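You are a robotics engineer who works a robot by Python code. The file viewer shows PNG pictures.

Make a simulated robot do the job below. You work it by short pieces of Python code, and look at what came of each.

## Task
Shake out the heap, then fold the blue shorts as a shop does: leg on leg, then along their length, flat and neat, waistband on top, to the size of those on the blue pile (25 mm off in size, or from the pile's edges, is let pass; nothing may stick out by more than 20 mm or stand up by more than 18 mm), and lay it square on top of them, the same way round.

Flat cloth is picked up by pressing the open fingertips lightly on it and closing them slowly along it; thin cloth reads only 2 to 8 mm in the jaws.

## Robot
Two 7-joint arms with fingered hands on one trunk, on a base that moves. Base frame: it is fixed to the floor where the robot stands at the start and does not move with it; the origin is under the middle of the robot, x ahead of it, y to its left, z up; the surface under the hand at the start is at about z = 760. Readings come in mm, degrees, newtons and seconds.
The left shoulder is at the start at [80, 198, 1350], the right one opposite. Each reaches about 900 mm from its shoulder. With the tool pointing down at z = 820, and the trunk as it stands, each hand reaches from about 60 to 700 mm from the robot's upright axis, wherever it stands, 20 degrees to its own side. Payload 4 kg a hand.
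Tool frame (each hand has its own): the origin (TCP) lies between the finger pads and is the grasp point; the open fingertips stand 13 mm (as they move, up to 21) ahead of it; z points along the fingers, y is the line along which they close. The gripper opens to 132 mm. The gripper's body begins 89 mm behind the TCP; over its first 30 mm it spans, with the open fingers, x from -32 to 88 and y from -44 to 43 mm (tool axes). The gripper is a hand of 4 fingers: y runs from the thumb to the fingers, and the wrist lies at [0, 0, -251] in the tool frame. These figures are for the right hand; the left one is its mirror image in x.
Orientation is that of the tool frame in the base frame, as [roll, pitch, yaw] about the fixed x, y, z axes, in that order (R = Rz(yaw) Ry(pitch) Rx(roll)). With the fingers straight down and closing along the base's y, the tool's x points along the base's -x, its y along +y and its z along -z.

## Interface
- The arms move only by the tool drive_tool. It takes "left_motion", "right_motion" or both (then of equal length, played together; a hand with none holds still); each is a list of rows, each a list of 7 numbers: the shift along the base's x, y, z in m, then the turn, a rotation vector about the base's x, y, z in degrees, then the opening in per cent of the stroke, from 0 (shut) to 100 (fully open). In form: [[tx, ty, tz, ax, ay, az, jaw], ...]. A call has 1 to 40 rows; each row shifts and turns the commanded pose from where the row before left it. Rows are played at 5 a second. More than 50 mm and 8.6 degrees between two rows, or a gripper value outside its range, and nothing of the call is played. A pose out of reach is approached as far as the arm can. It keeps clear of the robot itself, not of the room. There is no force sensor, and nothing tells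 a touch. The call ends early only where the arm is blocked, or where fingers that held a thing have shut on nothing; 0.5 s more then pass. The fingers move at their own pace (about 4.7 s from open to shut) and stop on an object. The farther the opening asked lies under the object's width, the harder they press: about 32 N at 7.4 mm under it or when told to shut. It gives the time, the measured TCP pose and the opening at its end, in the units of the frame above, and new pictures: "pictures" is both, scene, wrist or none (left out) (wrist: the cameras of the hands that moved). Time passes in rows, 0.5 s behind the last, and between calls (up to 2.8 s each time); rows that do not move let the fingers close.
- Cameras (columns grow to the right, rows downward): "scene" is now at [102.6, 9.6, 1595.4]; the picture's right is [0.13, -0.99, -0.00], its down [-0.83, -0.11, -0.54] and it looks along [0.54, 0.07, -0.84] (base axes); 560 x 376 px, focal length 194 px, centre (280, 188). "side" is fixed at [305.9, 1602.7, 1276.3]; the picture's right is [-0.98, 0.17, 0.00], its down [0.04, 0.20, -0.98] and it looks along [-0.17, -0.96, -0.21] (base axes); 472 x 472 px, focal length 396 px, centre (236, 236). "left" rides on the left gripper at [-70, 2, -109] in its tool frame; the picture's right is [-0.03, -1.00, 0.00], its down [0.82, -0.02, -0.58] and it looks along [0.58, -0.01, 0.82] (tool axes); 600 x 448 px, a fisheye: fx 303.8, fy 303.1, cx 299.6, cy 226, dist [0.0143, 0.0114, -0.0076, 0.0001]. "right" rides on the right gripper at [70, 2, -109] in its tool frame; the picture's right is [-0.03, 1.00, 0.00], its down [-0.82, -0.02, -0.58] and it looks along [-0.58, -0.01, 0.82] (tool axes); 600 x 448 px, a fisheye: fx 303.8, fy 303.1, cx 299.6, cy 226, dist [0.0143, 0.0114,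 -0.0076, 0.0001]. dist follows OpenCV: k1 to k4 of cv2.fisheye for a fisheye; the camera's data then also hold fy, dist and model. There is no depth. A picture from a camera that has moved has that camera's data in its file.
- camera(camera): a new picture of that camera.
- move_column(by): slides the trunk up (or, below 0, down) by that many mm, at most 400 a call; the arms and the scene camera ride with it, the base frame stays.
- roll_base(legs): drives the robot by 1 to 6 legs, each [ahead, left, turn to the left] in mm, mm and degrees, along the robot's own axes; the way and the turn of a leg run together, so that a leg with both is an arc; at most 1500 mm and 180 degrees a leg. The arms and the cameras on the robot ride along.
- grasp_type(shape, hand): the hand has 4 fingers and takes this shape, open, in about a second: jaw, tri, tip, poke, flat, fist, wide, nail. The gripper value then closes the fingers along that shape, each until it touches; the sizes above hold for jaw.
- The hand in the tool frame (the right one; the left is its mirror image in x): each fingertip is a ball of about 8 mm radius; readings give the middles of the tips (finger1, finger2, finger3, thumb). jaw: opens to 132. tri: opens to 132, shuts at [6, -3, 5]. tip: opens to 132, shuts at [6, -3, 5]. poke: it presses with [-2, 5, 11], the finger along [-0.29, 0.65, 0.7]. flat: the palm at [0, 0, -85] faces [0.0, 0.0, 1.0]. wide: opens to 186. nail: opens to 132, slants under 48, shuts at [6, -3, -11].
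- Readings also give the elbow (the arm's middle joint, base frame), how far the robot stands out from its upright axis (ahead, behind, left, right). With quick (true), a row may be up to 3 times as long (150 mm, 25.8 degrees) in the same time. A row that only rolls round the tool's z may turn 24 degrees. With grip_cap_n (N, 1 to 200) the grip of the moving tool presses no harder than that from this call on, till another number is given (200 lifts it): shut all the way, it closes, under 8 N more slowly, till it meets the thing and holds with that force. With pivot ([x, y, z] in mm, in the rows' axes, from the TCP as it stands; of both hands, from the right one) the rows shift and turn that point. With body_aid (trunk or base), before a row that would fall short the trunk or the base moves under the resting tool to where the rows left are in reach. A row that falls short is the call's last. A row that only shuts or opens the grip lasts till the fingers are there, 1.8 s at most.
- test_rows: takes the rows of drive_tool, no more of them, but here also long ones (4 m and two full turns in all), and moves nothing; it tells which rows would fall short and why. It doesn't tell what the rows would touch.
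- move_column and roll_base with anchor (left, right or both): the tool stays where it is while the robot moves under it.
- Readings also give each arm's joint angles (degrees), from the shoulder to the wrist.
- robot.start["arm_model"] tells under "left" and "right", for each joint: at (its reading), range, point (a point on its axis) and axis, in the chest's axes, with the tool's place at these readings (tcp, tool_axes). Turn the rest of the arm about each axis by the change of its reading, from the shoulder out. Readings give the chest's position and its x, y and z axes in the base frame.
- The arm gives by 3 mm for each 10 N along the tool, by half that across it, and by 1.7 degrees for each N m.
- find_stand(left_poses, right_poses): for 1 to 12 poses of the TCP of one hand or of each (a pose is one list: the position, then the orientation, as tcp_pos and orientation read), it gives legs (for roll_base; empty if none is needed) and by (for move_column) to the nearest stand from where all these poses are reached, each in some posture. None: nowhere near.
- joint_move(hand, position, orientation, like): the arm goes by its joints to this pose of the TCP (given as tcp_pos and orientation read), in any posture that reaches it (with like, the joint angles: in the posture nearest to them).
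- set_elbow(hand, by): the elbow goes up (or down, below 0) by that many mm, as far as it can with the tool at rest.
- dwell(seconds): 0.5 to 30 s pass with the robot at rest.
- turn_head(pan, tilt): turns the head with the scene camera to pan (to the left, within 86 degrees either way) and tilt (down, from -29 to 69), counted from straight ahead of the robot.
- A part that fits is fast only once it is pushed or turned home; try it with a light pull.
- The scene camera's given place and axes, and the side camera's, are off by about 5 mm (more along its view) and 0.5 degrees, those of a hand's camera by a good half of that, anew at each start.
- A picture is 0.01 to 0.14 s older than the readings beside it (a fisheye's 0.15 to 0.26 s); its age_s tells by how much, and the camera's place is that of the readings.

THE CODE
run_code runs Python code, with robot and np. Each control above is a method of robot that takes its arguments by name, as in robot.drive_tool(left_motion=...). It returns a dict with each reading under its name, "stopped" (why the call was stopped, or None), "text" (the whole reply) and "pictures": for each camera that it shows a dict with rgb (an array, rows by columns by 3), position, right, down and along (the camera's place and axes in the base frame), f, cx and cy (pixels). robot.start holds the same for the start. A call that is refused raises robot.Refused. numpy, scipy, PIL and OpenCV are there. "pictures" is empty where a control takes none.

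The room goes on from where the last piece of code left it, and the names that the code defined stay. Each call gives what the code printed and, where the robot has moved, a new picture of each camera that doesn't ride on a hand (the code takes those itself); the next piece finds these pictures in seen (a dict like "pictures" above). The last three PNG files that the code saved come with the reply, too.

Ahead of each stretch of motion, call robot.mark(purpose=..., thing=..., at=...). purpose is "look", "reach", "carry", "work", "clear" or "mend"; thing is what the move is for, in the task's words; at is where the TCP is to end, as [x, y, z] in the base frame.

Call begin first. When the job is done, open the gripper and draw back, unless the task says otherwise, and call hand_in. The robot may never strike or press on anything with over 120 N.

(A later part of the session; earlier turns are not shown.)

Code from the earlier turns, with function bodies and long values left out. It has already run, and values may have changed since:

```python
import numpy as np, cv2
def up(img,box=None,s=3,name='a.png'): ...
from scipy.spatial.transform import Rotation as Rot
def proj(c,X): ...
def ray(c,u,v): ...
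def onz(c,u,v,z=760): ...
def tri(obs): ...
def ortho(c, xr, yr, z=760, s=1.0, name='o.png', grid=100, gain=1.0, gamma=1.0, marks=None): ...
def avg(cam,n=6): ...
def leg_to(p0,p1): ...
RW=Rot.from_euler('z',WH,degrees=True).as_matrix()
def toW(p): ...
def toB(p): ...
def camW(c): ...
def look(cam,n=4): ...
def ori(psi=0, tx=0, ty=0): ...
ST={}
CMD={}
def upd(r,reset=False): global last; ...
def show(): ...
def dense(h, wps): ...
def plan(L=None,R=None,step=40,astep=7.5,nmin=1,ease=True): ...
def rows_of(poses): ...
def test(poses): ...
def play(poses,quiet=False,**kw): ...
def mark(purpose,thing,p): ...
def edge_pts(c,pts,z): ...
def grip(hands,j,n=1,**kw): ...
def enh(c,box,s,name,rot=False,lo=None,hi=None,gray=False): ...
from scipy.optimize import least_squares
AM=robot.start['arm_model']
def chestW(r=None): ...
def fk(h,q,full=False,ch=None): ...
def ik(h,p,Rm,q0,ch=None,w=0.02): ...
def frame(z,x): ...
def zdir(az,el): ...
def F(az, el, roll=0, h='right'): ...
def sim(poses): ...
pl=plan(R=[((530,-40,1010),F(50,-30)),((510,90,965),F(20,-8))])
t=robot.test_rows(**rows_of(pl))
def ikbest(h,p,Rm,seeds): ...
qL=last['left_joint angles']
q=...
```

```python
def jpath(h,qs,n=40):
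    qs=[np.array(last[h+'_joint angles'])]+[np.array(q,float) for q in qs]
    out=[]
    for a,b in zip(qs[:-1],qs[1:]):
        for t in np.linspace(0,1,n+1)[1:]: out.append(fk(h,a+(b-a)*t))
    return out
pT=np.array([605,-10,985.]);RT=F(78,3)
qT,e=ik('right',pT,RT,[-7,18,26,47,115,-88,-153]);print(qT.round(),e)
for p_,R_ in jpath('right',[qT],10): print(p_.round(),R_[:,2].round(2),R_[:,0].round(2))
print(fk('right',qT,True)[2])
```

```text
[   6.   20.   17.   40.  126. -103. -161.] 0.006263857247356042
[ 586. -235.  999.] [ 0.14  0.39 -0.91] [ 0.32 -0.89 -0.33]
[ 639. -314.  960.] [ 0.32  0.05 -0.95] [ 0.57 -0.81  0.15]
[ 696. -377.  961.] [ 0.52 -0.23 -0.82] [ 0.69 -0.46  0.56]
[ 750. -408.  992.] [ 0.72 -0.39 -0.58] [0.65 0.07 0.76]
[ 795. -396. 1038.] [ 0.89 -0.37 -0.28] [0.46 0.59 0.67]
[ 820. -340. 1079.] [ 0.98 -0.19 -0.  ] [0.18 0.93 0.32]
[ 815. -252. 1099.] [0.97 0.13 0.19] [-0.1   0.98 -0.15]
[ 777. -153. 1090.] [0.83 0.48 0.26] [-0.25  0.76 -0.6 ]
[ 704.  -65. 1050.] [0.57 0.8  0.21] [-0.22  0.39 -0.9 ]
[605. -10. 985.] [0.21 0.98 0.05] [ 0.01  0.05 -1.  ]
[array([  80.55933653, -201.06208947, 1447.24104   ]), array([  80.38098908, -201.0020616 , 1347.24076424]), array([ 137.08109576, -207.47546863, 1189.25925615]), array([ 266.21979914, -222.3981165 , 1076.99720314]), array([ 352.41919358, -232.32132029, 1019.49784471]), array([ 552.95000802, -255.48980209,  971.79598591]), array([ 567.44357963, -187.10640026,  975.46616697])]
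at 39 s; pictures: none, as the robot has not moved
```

```python
def optpath(h,q1,n=10,wq=1.2,zmin=930):
    q0=np.array(last[h+'_joint angles']);rg=np.array(AM[h]['range'])
    X0=np.array([q0+(q1-q0)*t for t in np.linspace(0,1,n+1)[1:-1]])
    lo=np.tile(rg[:,0]+1,n-1);hi=np.tile(rg[:,1]-1,n-1)
    ch=chestW()
    import functools
    @functools.lru_cache(None)
    def fkc(q): return fk(h,q,ch=ch)[0]
    def f(x):
        Q=np.vstack([q0,x.reshape(-1,7),q1]);P_=np.array([fkc(tuple(q)) for q in Q])
        return np.r_[np.diff(P_,axis=0).ravel(),(wq*np.diff(Q,axis=0)*[3,3,2,2,1,1,.7]).ravel(),np.minimum(P_[:,2]-zmin,0)*3]
    s=least_squares(f,np.clip(X0.ravel(),lo+.01,hi-.01),bounds=(lo,hi),max_nfev=25)
    return list(s.x.reshape(-1,7))+[q1]
qs=optpath('right',qT)
for q in qs: 
    a,b,c=fk('right',q,True);print(q.round(),a.round(),b[:,2].round(2),c[3].round())
wp=jpath('right',qs,3)
wp[-1]=(pT,RT)
pl=plan(R=[(a,b,None) for a,b in wp]);t=test(pl)
```

```text
[ 10.   0.  77.  38. 163. 138. -73.] [ 573. -148. 1060.] [ 0.14  0.53 -0.83] [ 250. -231. 1176.]
[  3.  -3.  74.  46. 163. 120. -83.] [ 608. -134. 1041.] [ 0.31  0.38 -0.87] [ 240. -212. 1157.]
[ -3.  -7.  69.  54. 163. 101. -93.] [ 642. -120. 1024.] [ 0.51  0.26 -0.82] [ 224. -196. 1132.]
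[  -8.  -11.   62.   60.  163.   76. -102.] [ 673. -105. 1008.] [ 0.71  0.16 -0.69] [ 199. -185. 1105.]
[ -12.  -15.   53.   63.  163.   42. -112.] [695. -91. 996.] [ 0.9   0.12 -0.41] [ 168. -183. 1075.]
[ -12.  -13.   41.   59.  156.   -0. -122.] [693. -75. 991.] [ 0.98  0.2  -0.04] [ 150. -186. 1052.]
[  -7.   -7.   32.   54.  148.  -31. -132.] [677. -57. 989.] [0.9  0.4  0.17] [ 160. -191. 1043.]
[  -2.    0.   25.   48.  142.  -57. -142.] [656. -39. 988.] [0.75 0.62 0.25] [ 185. -199. 1043.]
[   3.    9.   20.   44.  135.  -80. -152.] [632. -22. 987.] [0.52 0.83 0.23] [ 221. -211. 1053.]
[   6.   20.   17.   40.  126. -103. -161.] [605. -10. 985.] [0.21 0.98 0.05] [ 266. -222. 1077.]
Traceback (most recent call last):
  File "code22", line 20, in <module>
    pl=plan(R=[(a,b,None) for a,b in wp]);t=test(pl)
                                            ~~~~^^^^
  File "code7", line 57, in test
    t=robot.test_rows(**rows_of(poses)); print(len(next(iter(poses.values()))),'rows:',t['text']); return t
Refused: the rows must be a list of 1 to 40 entries
at 39 s; pictures: none, as the robot has not moved
```

```python
pT=np.array([480,50,920.]);RT=F(15,-12)
qT,e=ik('right',pT,RT,[-48,-11,45,90,124,60,111]);print(qT.round(),e,fk('right',qT,True)[2][3].round())
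qs=optpath('right',qT,n=4,zmin=900)
for q in qs: 
    a,b,c=fk('right',q,True);print(q.round(),a.round(),b[:,2].round(2),c[3].round())
wp=jpath('right',qs,2);wp[-1]=(pT,RT)
pL0=CMD['left']['p'];pL1=np.array([640,40,1300.])
Lw=[(pL0+(pL1-pL0)*t,ori(180+95*t,0,-60+38*t),0) for t in np.linspace(0,1,len(wp)+1)[1:]]
pl=plan(L=Lw,R=[(a,b,100-45*(i+1)/len(wp)) for i,(a,b) in enumerate(wp)]);t=test(pl)
```

```text
[-49. -26.  20.  93.  96.  40. 158.] 0.020334933598308194 [  44. -242. 1025.]
[ -0.  -5.  72.  51. 147. 145.  -8.] [ 541. -103. 1029.] [ 0.08  0.39 -0.92] [ 235. -201. 1148.]
[-19. -12.  61.  72. 135. 126.  47.] [535. -50. 983.] [ 0.32  0.1  -0.94] [ 188. -165. 1099.]
[-38. -20.  44.  88. 125.  94. 102.] [519.  -1. 945.] [ 0.67 -0.04 -0.74] [ 116. -173. 1051.]
[-49. -26.  20.  93.  96.  40. 158.] [480.  50. 920.] [ 0.94  0.25 -0.21] [  44. -242. 1025.]
23 rows: every row is in reach
left fingertips at the last pose, as now bent (base frame): [[785.0, 93.0, 1299.0], [750.0, 96.0, 1297.0], [747.0, 81.0, 1291.0], [783.0, 77.0, 1294.0]]
right fingertips at the last pose, as now bent (base frame): [[645.0, -70.0, 901.0], [645.0, -63.0, 936.0], [793.0, -59.0, 936.0], [793.0, -67.0, 901.0]]
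at 39 s; pictures: scene, side
```

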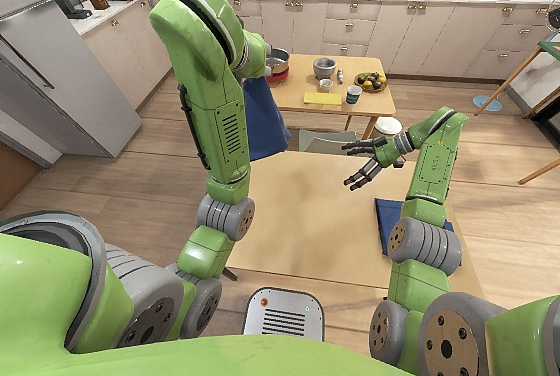

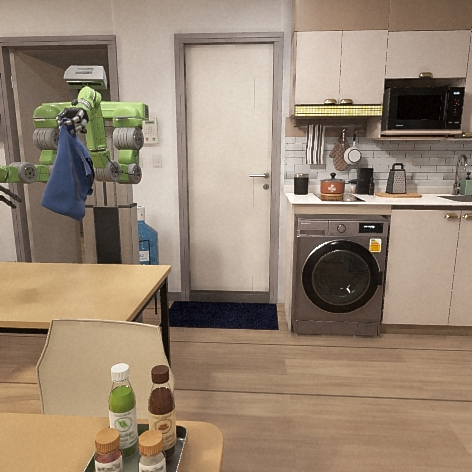

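```python
mark('reach','lowest corner of the shorts',(570,90,980))
play(pl)
for i in range(6): robot.camera(camera='side')
r5=look('right',3);d5=look('side',3);s5=look('scene',3)
up(r5['rgb'][::-1,::-1],None,2,'r0.png');enh(d5,(0,120,120,270),6,'d.png');enh(s5,(220,70,335,200),8,'s.png')
```

```text
left p [ 639.4   39.9 1299.8] cmd [ 640.   40. 1300.] z [ 0.38  0.   -0.93] y [0.92 0.09 0.38] open 0.0 q [-18.1, 43.5, 73.5, 19.5, 107.2, 153.8, 133.9] elb [ 317.  115. 1338.]
right p [480.6  48.3 919.6] cmd [480.  50. 920.] z [ 0.94  0.26 -0.21] y [-0.26  0.97  0.  ] open 72.4 q [-48.9, -31.5, 30.8, 84.8, 92.8, 38.7, 162.6] elb [  42. -240. 1040.]
clock 44.5 stopped None trunk [-760.0, 80.0]
  > left joints allow a turn about the tool's z of: [310.0, -40.0]
  > right joints allow a turn about the tool's z of: [10.0, -360.0]
at 46 s; pictures: scene, side, r0.png, d.png, s.png
```

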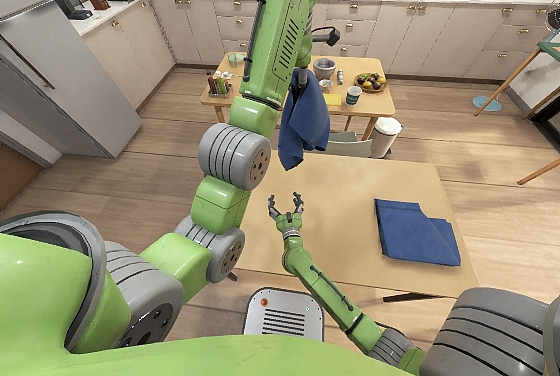

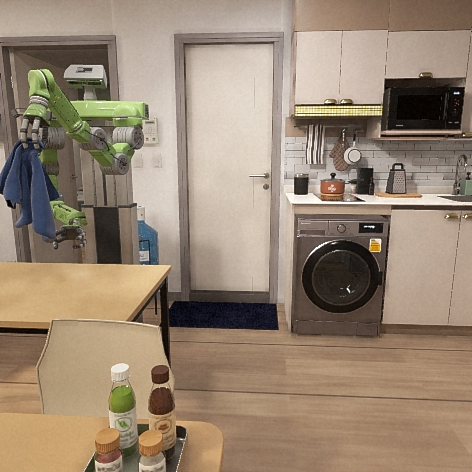

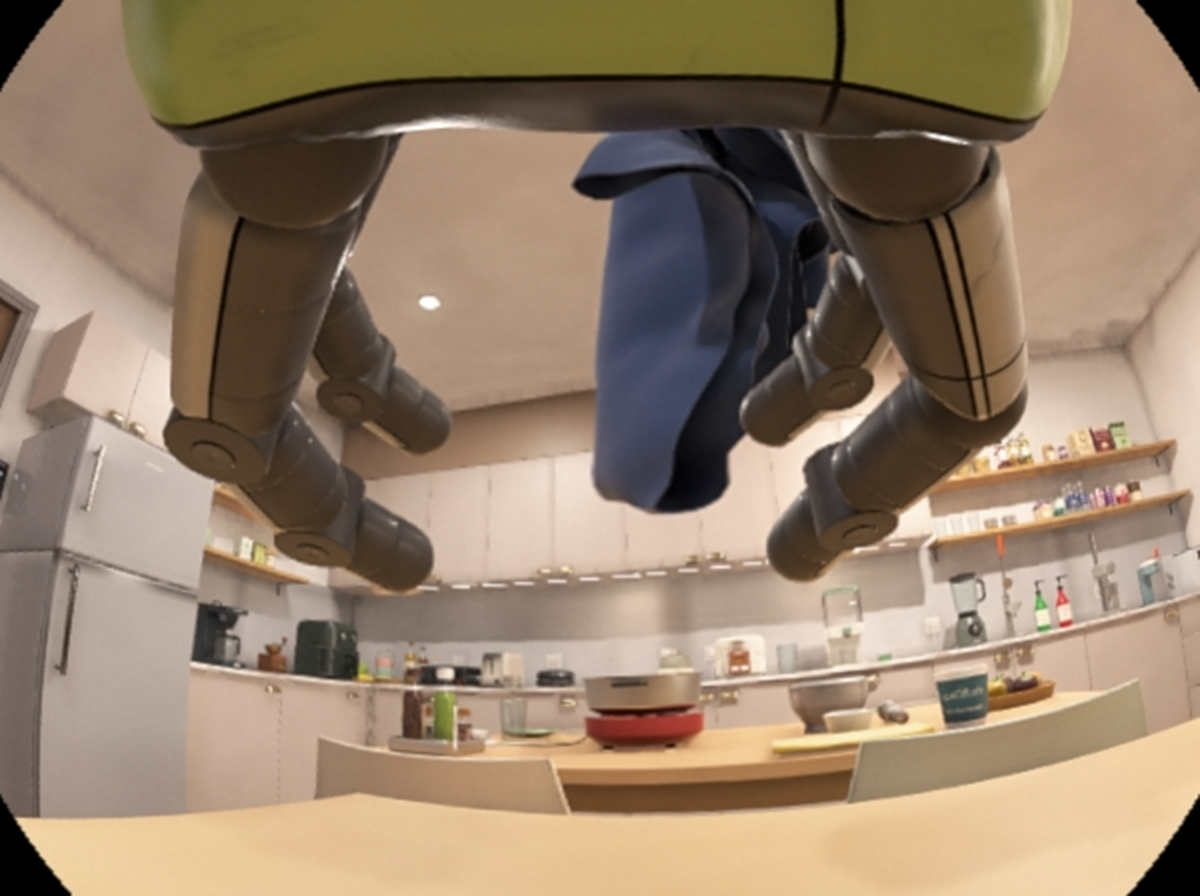

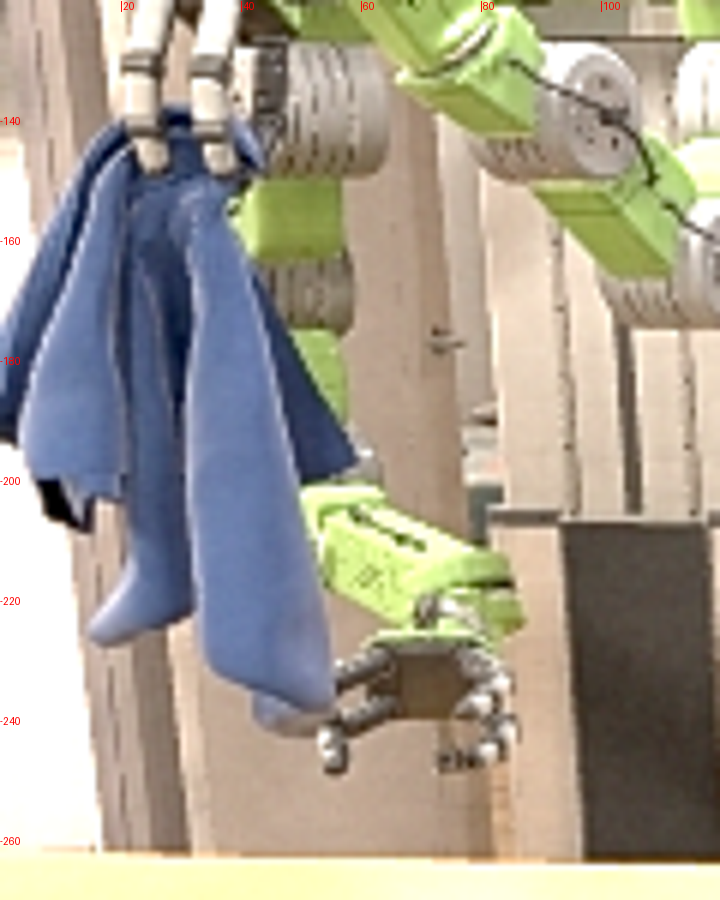

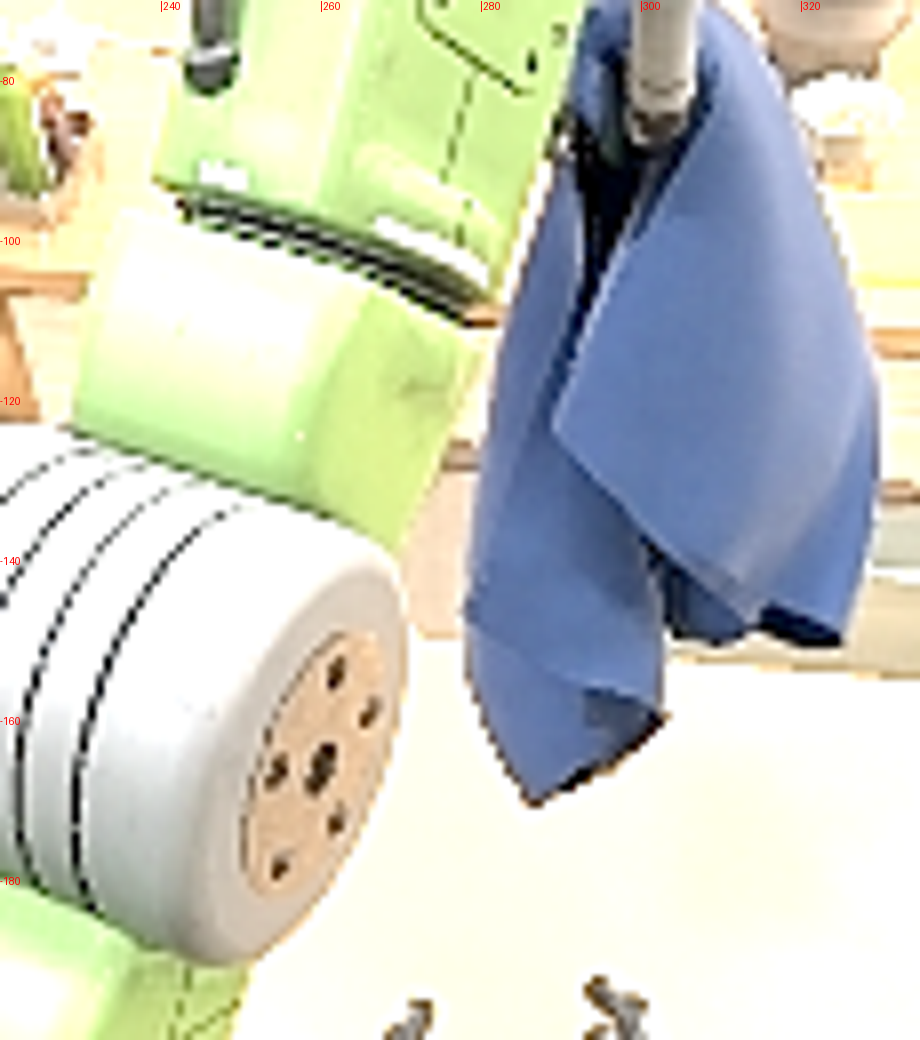

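```python
for i in range(6): robot.camera(camera='side')
r5=look('right',4);d5=look('side',3);s5=look('scene',3);l5=look('left',3)
enh(r5,(165,175,330,395),5.5,'r.png',rot=True);up(l5['rgb'],None,2,'l.png');enh(s5,(270,100,335,180),12,'s.png')
print(tri([(r5,274,192),(s5,286.5,170.5)]),tri([(r5,274,192),(d5,50,243)]),tri([(r5,303,210),(d5,55,240)]))
```

```text
(array([609.45400679,  50.9717376 , 947.80629444]), [np.float64(9.008960389880135), np.float64(9.008960389880118)]) (array([613.08347368,  60.11135483, 945.76735264]), [np.float64(2.9005224105057095), np.float64(2.900522410505837)]) (array([606.93186344,  80.8259704 , 959.46640334]), [np.float64(6.974831654581411), np.float64(6.97483165458132)])
at 46 s; pictures: r.png, l.png, s.png
```

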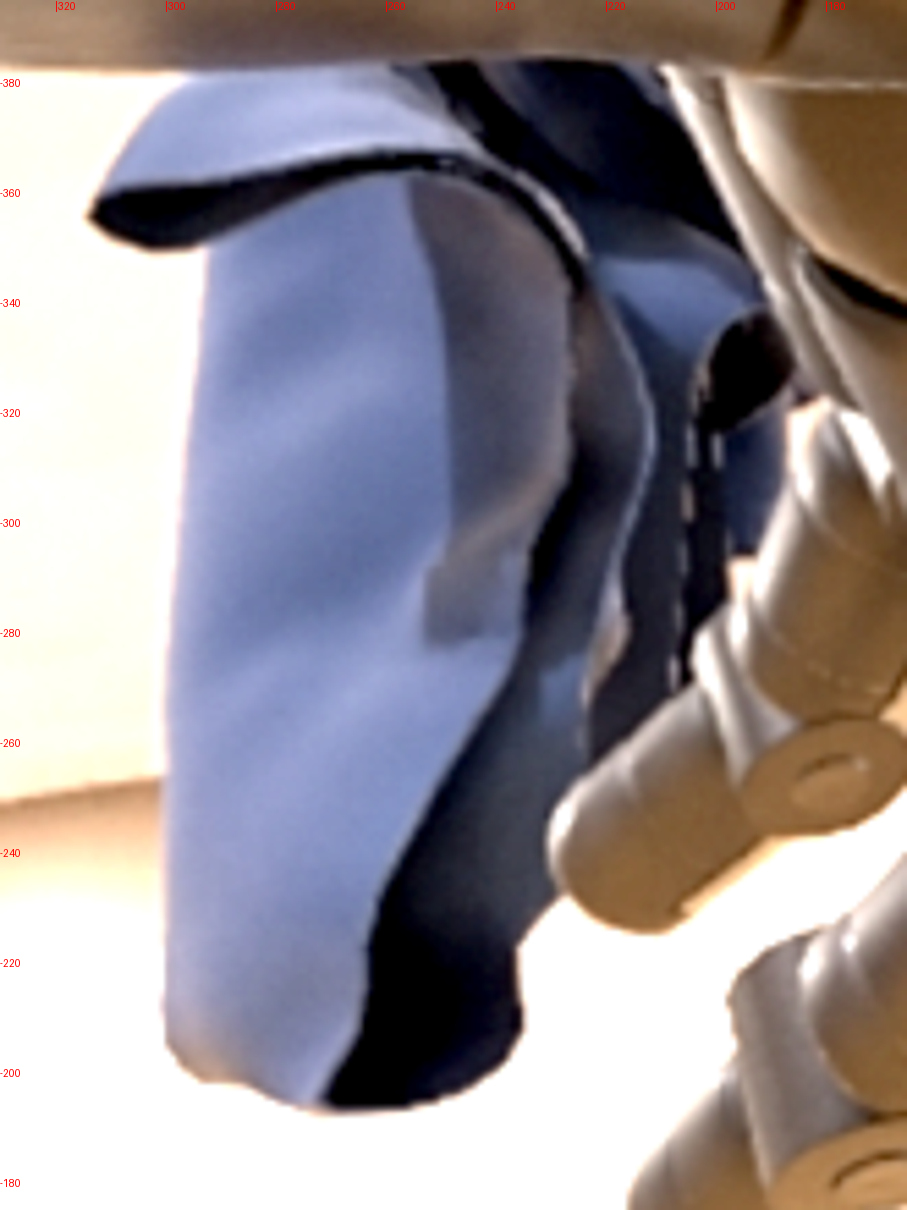

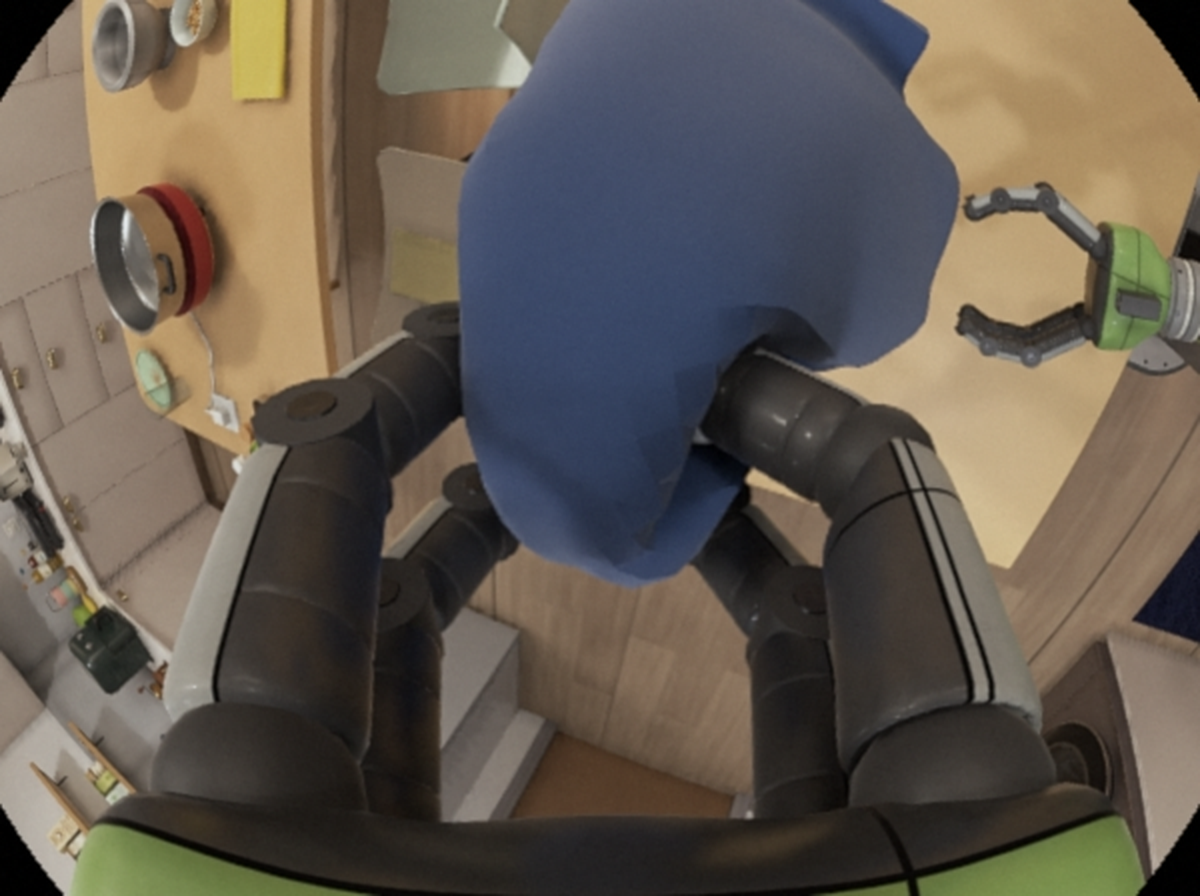

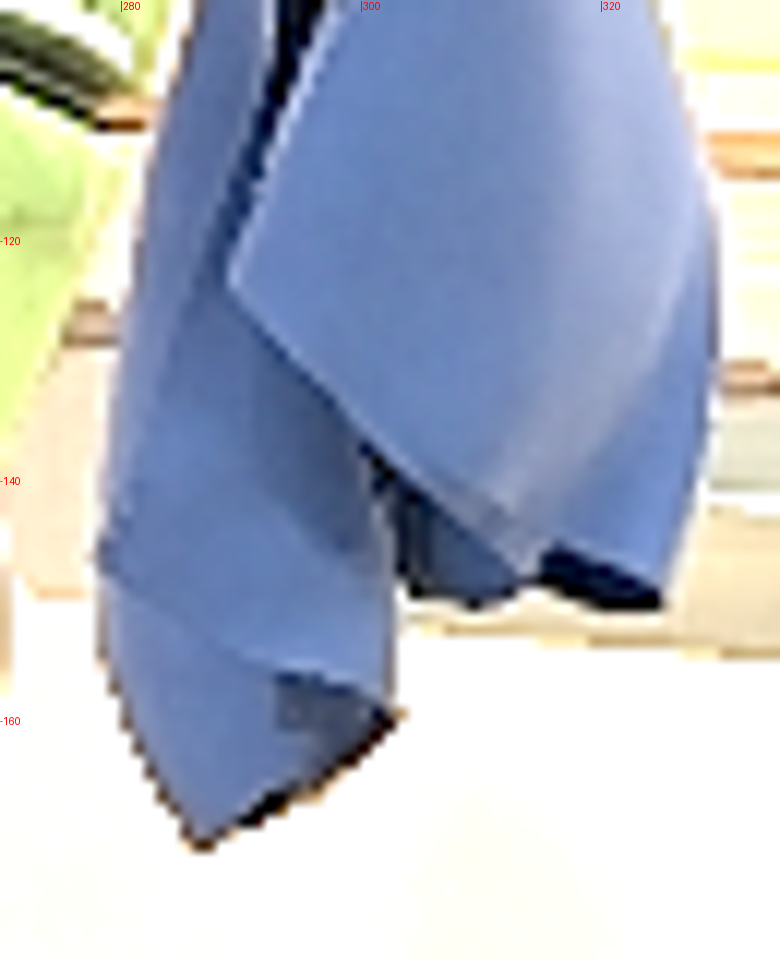

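```python
pl=plan(R=[((545,42,968),F(14,-15),72),((620,57,975),F(12,-15),72)],step=30)
t=robot.test_rows(**rows_of(pl));print(t['text'])
if 'every row is in reach' in t['text']:
    play(pl)
    for i in range(2): robot.camera(camera='side')
    r6=look('right',2);d6=look('side',2);s6=look('scene',2)
    up(r6['rgb'][::-1,::-1],None,2,'r.png');enh(d6,(0,170,100,270),8,'d.png');enh(s6,(255,110,335,210),9,'s.png')
```

```text
every row is in reach
right fingertips at the last pose, as now bent (base frame): [[701.0, 70.0, 956.0], [701.0, 79.0, 991.0], [789.0, 76.0, 991.0], [789.0, 67.0, 956.0]]
left p [ 639.1   39.9 1299.7] cmd [ 640.   40. 1300.] z [ 0.38  0.   -0.93] y [0.92 0.09 0.38] open 0.0 q [-18.2, 43.3, 73.8, 19.4, 107.1, 153.9, 133.8] elb [ 317.  116. 1338.]
right p [620.5  55.7 974.8] cmd [620.  57. 975.] z [ 0.95  0.2  -0.26] y [-0.21  0.98 -0.  ] open 93.4 q [-34.7, -16.9, 43.6, 67.1, 122.2, 33.2, 132.7] elb [ 127. -167. 1057.]
clock 47.7 stopped None trunk [-761.0, 79.0]
  > right joints allow a turn about the tool's z of: [40.0, -230.0]
at 49 s; pictures: scene, side, r.png, d.png, s.png
```

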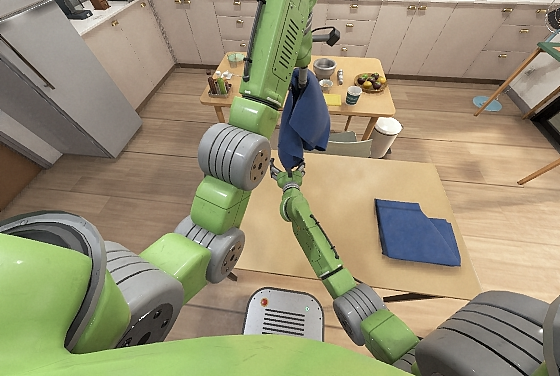

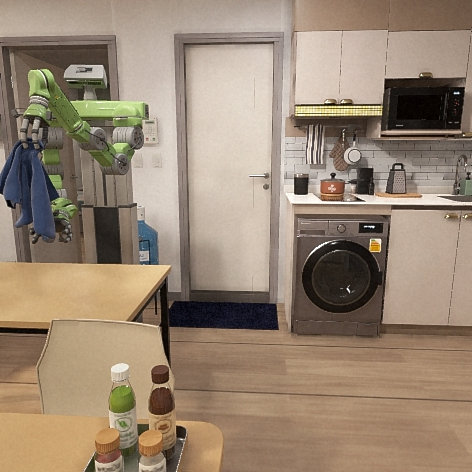

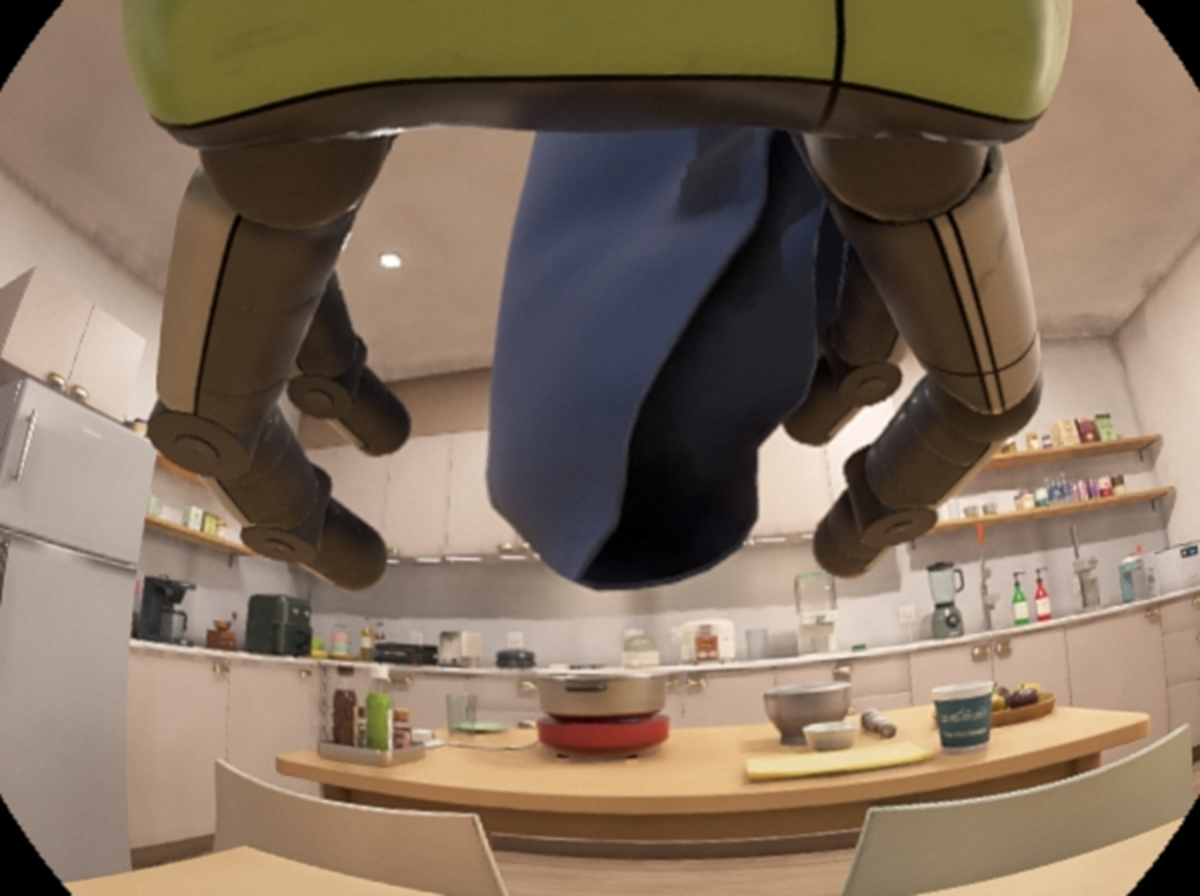

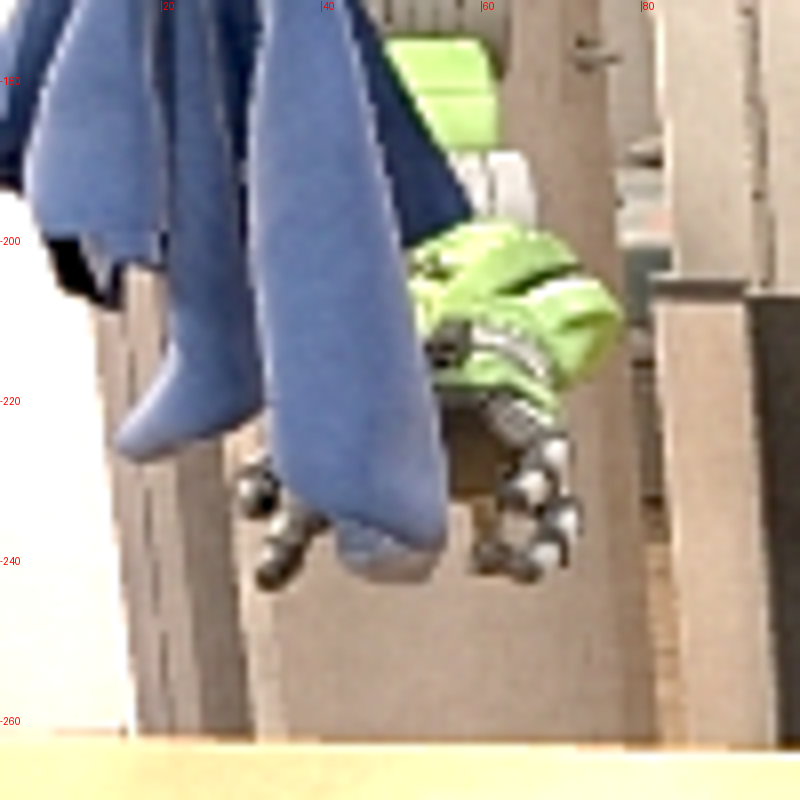

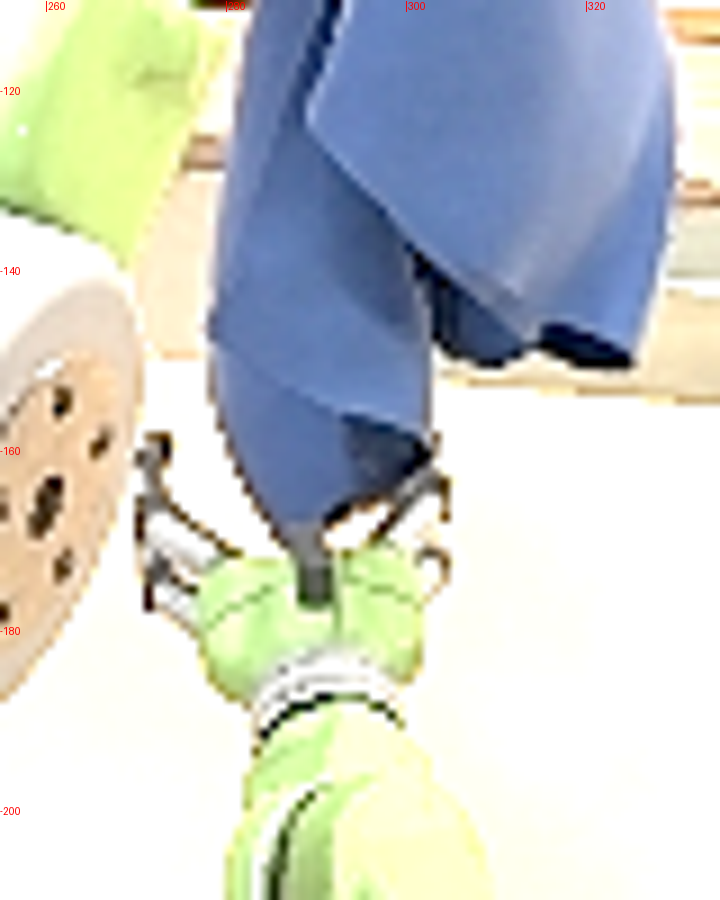

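```python
print(tri([(r5,272,194),(r6,309,157)]),tri([(r5,236,210),(r6,221,190)]))
p=CMD['right']['p']+CMD['right']['R'][:,2]*6+[0,0,3];Rm=CMD['right']['R']
play({'right':[(p,Rm,60),(p,Rm,0),(p,Rm,0)]})
r7=look('right',2);up(r7['rgb'][::-1,::-1],None,2,'r.png')
```

```text
(array([607.53798488,  58.00049256, 948.68985882]), [np.float64(0.046531710618906943), np.float64(0.046531710619109594)]) (array([602.29514913,  26.1132484 , 957.38058812]), [np.float64(0.07164313633532125), np.float64(0.07164313633523636)])
left p [ 639.6   40.1 1299.5] cmd [ 640.   40. 1300.] z [ 0.38  0.   -0.93] y [0.92 0.09 0.38] open 0.0 q [-18.1, 43.4, 73.7, 19.4, 107.1, 153.9, 133.8] elb [ 317.  116. 1338.]
right p [625.4  57.9 976.3] cmd [625.7  58.2 976.4] z [ 0.95  0.2  -0.26] y [-0.21  0.98 -0.01] open 0.0 q [-34.5, -15.9, 43.5, 66.3, 122.6, 33.2, 132.3] elb [ 130. -164. 1058.]
clock 55.6 stopped None trunk [-761.0, 79.0]
  > right joints allow a turn about the tool's z of: [40.0, -360.0]
at 56 s; pictures: scene, side, r.png
```

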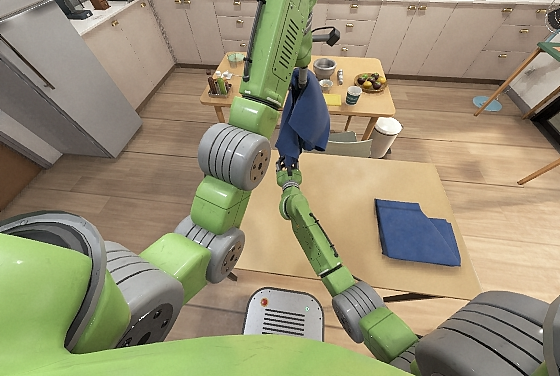

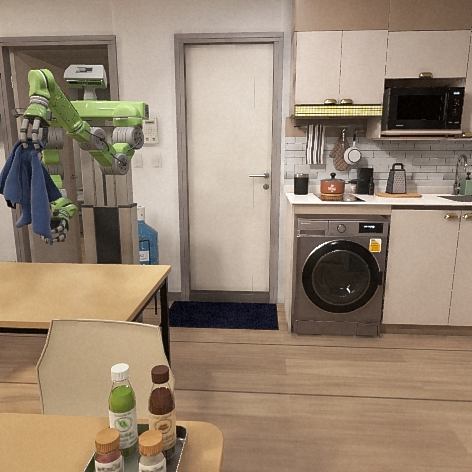

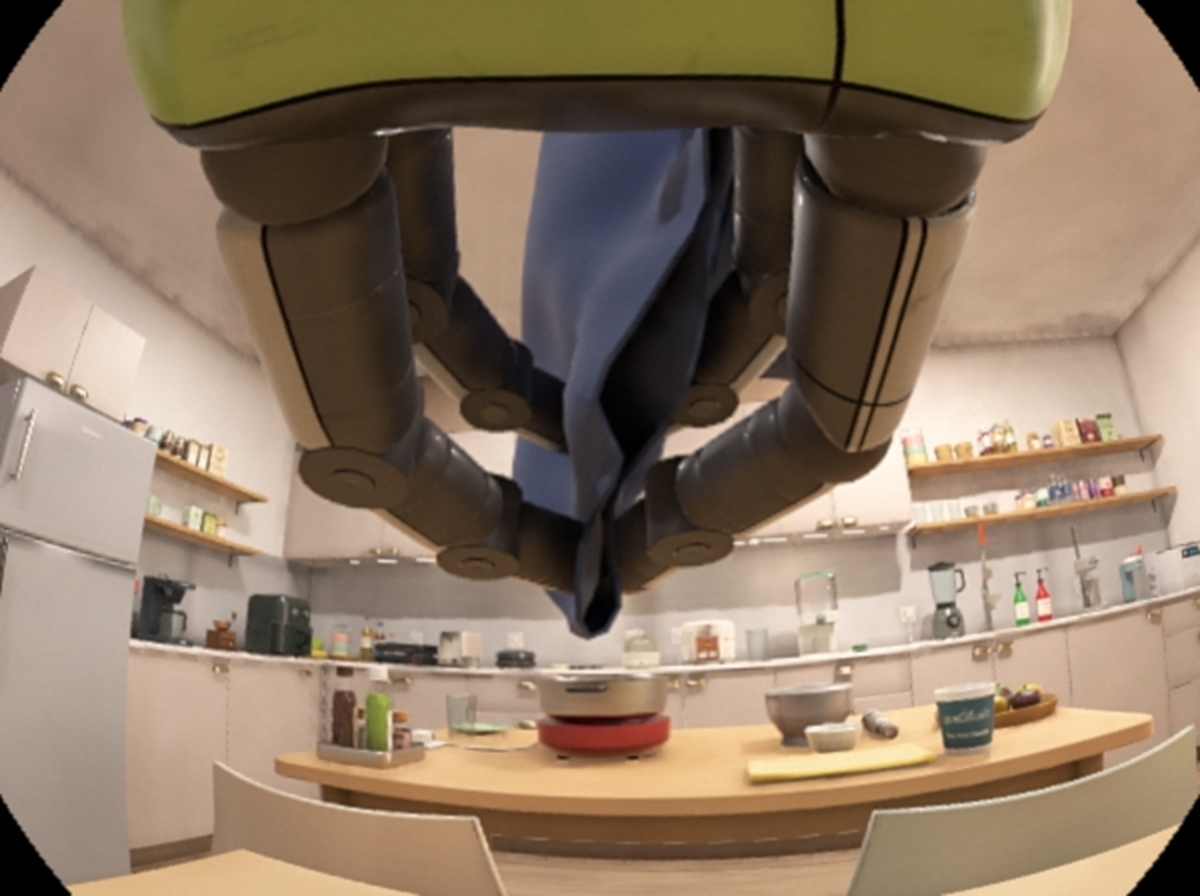

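```python
Rw=[((615,-10,1060),F(13,-25,-25),0),((600,-30,1200),F(14,-35,-55),0),((590,-10,1340),F(15,-35,-80),0)]
Lw=[((630,100,1285),ori(260,0,-24),0),((610,190,1240),ori(235,0,-26),0),((590,250,1190),ori(215,0,-28),0)]
pl=plan(L=Lw,R=Rw);sim(pl);t=test(pl)
for el in (-35,-25,-15):
    print(el,ikbest('right',(590,20,1490),F(15,el,-90),[[-20,0,70,80,110,130,-50]]))
```

```text
left 3 [-12.  32.  85.  20. 112. 151. 118.] 0.0 elbow [ 301.  146. 1316.]
left 7 [ -2.  14.  94.  30. 120. 146.  93.] 0.0 elbow [ 273.  185. 1273.]
left 11 [  7.  -3.  94.  46. 129. 140.  69.] 0.0 elbow [ 241.  214. 1222.]
left 12 [  9.  -5.  94.  47. 131. 139.  66.] 0.0 elbow [ 237.  217. 1217.]
right 3 [-25. -32.  70.  70. 151.  50.  70.] 0.0 elbow [ 118. -183. 1099.]
right 7 [-21. -32.  94.  65. 150.  83.  22.] 0.0 elbow [ 150. -174. 1161.]
right 11 [-24.  -4.  94.  60. 134. 117. -22.] 0.0 elbow [ 224. -138. 1219.]
right 12 [-24.   0.  94.  58. 132. 120. -27.] 0.0 elbow [ 232. -133. 1231.]
13 rows: every row is in reach
left fingertips at the last pose, as now bent (base frame): [[567.0, 75.0, 1181.0], [551.0, 105.0, 1194.0], [536.0, 100.0, 1190.0], [550.0, 70.0, 1177.0]]
right fingertips at the last pose, as now bent (base frame): [[820.0, 23.0, 1329.0], [784.0, 26.0, 1334.0], [786.0, 34.0, 1344.0], [822.0, 30.0, 1338.0]]
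-35 (array([-28.8007658 ,  45.23231331,  73.69605385,  48.13504694,
       108.86572418, 147.00422279, -56.2176794 ]), np.float64(0.012060485007622156))
-25 (array([-29.66498148,  36.19143532,  71.56142243,  63.33425573,
       116.31030935, 134.94020747, -48.10419615]), np.float64(0.006685497828330558))
-15 (array([-30.31959954,  27.92689179,  68.69118636,  75.94409061,
       124.20418633, 120.80578309, -39.48949592]), np.float64(0.004211335257926723))
at 58 s; pictures: scene, side
```

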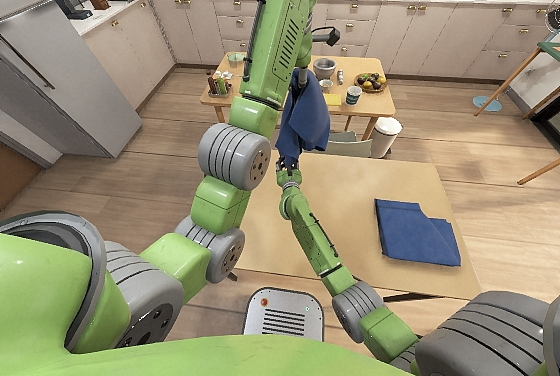

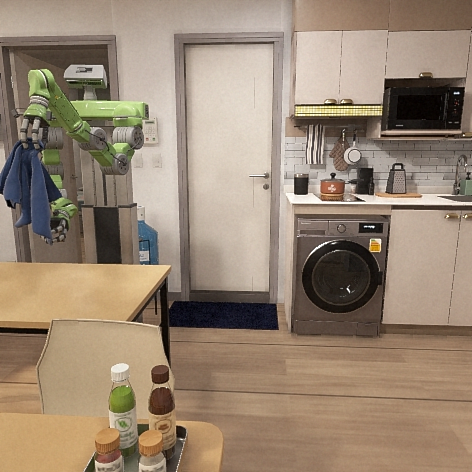

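```python
mark('work','shake out the heap',(590,25,1490))
play(pl,quiet=True)
grip(['left'],60,1,quiet=True)
pl=plan(L=[((560,300,1190),ori(185,0,-38),80),((470,330,1130),F(-30,-38,0,'left'),100)],R=[((590,5,1420),F(15,-30,-90),0),((590,25,1490),F(15,-25,-90),0)],step=30)
t=robot.test_rows(**rows_of(pl));print(t['text'])
if 'every row is in reach' in t['text']: play(pl)
for i in range(8): robot.camera(camera='side')
l7=look('left',2);d7=look('side',2);s7=look('scene',2)
up(l7['rgb'][::-1,::-1],None,2,'l.png');enh(d7,(0,60,130,310),4.5,'d.png');enh(s7,(220,0,380,210),5,'s.png')
```

```text
left hand would fall short: row 10, 11 (row 10: joint 5 at its end (1 is at the shoulder); short by 8.0 mm and 3.0 degrees; another posture of the arm reaches the last pose; with body_aid the robot looks for a place from which the rows are in reach)
left fingertips at the last pose, as now bent (base frame): [[474.0, -51.0, 1112.0], [489.0, -35.0, 1141.0], [419.0, 31.0, 1141.0], [404.0, 15.0, 1112.0]]
right fingertips at the last pose, as now bent (base frame): [[787.0, 34.0, 1482.0], [751.0, 35.0, 1483.0], [751.0, 39.0, 1492.0], [788.0, 40.0, 1493.0]]
at 65 s; pictures: scene, side, l.png, d.png, s.png
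```

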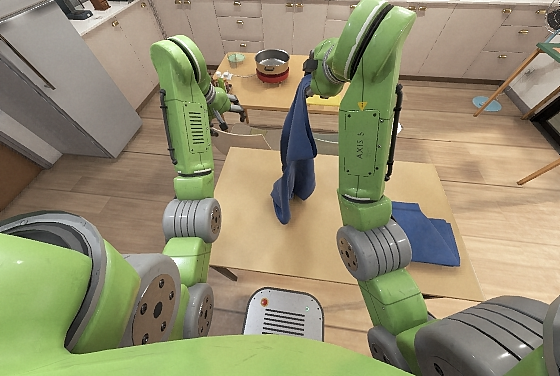

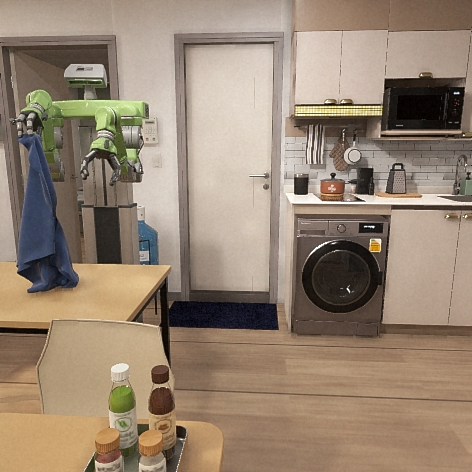

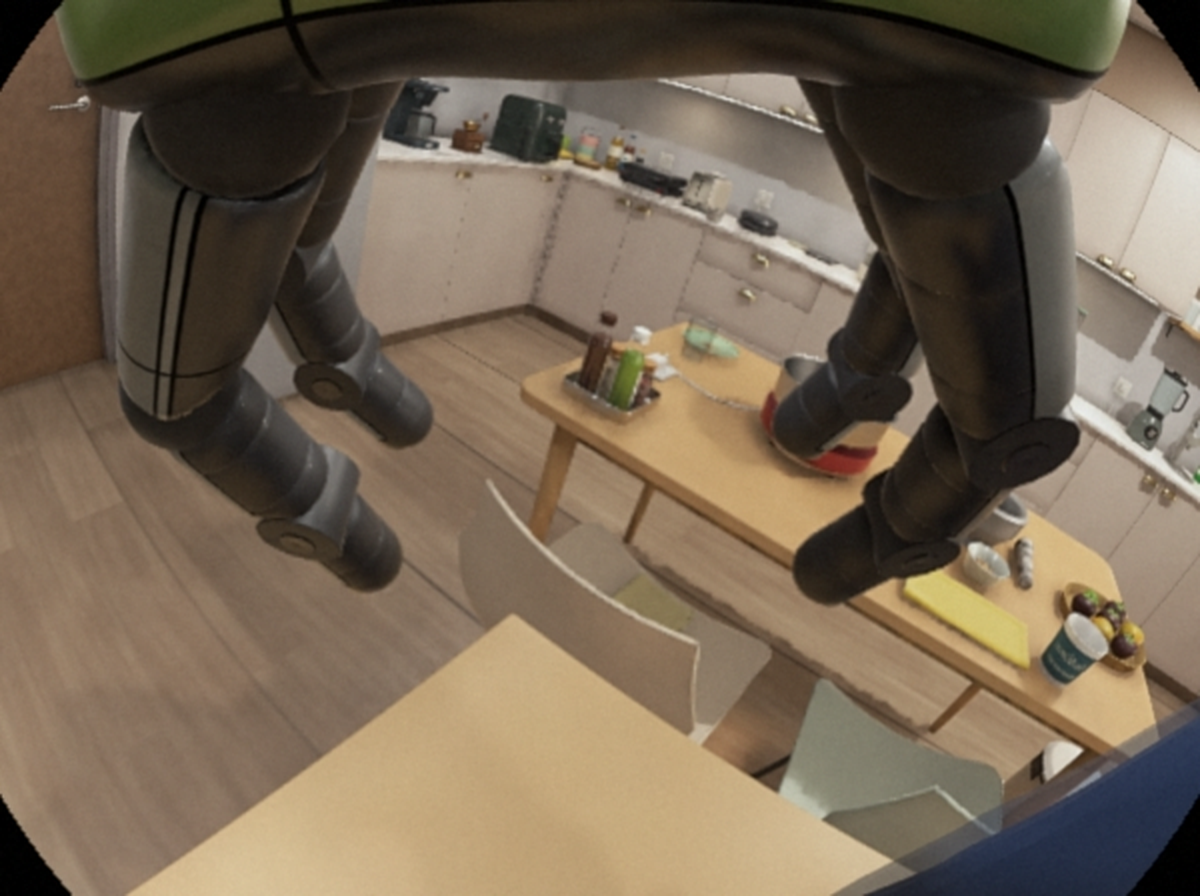

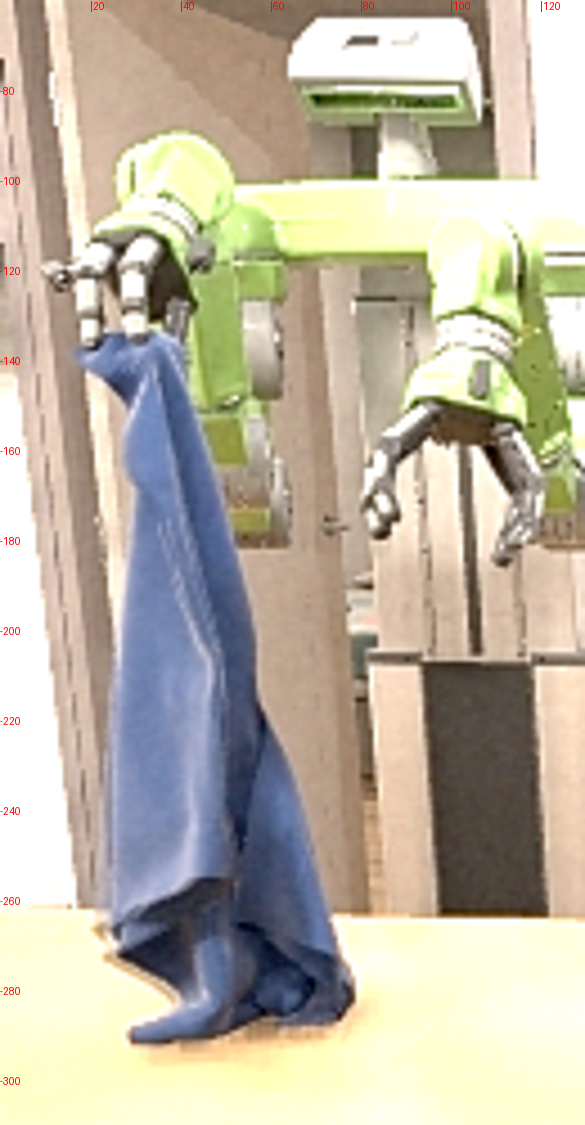

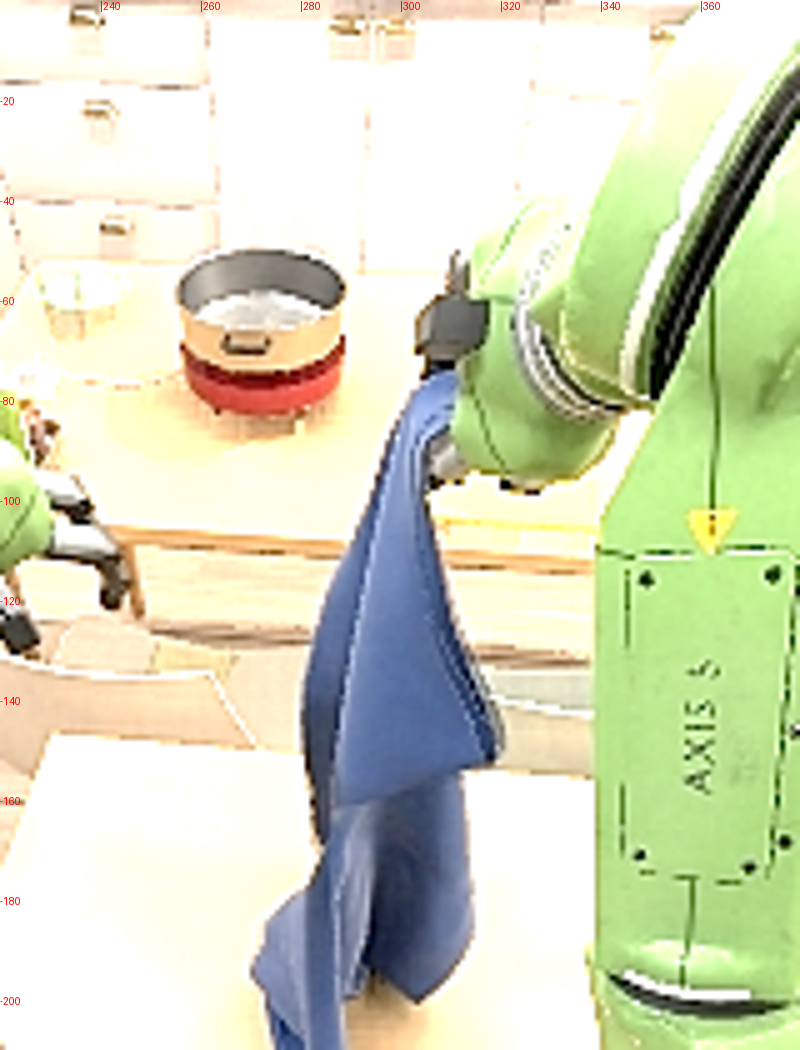

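```python
show()
pl=plan(L=[((510,240,1120),ori(190,0,-35),80),((430,170,1030),F(-15,-45,0,'left'),100)],R=[((590,10,1450),F(15,-25,-90),0),((590,30,1560),F(15,-15,-90),0)],step=30)
sim(pl)
t=robot.test_rows(**rows_of(pl));print(t['text'])
if 'every row is in reach' in t['text']: 
    play(pl)
    for i in range(8): robot.camera(camera='side')
    l7=look('left',2);d7=look('side',2);s7=look('scene',2)
    up(l7['rgb'][::-1,::-1],None,2,'l.png');enh(d7,(0,50,130,310),4.5,'d.png');enh(s7,(220,0,380,230),5,'s.png')
```

```text
left p [ 590.4  250.5 1189.9] cmd [ 590.  250. 1190.] z [ 0.47 -0.   -0.88] y [ 0.51 -0.82  0.27] open 81.9 q [8.5, -1.5, 85.4, 55.7, 125.6, 145.8, 61.2] elb [ 246.  218. 1205.]
right p [ 590.4   -9.6 1339.2] cmd [ 590.  -10. 1340.] z [ 0.79  0.21 -0.57] y [-0.59  0.02 -0.81] open 0.0 q [-24.2, -1.9, 96.4, 56.4, 132.8, 118.5, -25.9] elb [ 223. -136. 1236.]
clock 63.0 stopped None trunk [-764.0, 76.0]
  > left joints allow a turn about the tool's z of: [240.0, -120.0]
left 3 [  9. -30.  81.  87. 136. 132.  49.] 0.0 elbow [ 153.  206. 1132.]
left 7 [  8. -48.  60. 116. 159. 105.  46.] 0.0 elbow [  27.  189. 1085.]
left 9 [  7. -37.  29. 135. 163. 103.  41.] 0.0 elbow [  -3.  186. 1048.]
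right 3 [-27.  13.  94.  53. 129. 119. -35.] 0.0 elbow [ 247. -114. 1274.]
right 7 [-31.  28.  91.  46. 128. 115. -34.] 0.0 elbow [ 261.  -95. 1319.]
right 9 [-32.  34.  89.  44. 128. 112. -33.] 0.0 elbow [ 265.  -88. 1337.]
every row is in reach
left fingertips at the last pose, as now bent (base frame): [[627.0, -120.0, 1013.0], [639.0, -99.0, 1040.0], [555.0, -52.0, 1039.0], [543.0, -75.0, 1013.0]]
right fingertips at the last pose, as now bent (base frame): [[782.0, 36.0, 1552.0], [746.0, 37.0, 1553.0], [746.0, 40.0, 1564.0], [783.0, 40.0, 1564.0]]
left p [ 506.6  234.4 1114.4] cmd [ 506.6  234.4 1114.4] z [ 0.59 -0.01 -0.81] y [ 0.11 -0.99  0.1 ] open 112.0 q [9.2, -35.1, 79.1, 93.9, 140.3, 127.9, 47.2] elb [ 127.  202. 1117.]
right p [ 592.9   11.  1455.1] cmd [ 592.9   11.  1455.1] z [ 0.88  0.23 -0.42] y [-0.41 -0.11 -0.91] open 0.0 q [-28.1, 17.4, 94.7, 48.4, 128.7, 118.0, -35.6] elb [ 248. -111. 1287.]
clock 69.2 stopped stopped in row 7 (left hand): the arm was blocked (arm near the robot's body); the commanded pose is now the measured one trunk [-760.0, 80.0]
  > left joints allow a turn about the tool's z of: [30.0, -150.0]
  > right joints allow a turn about the tool's z of: [240.0, -130.0]
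  > stopped in row 7 (left hand): the arm was blocked (arm near the robot's body); the commanded pose is now the measured one
at 71 s; pictures: scene, side, l.png, d.png, s.png
```

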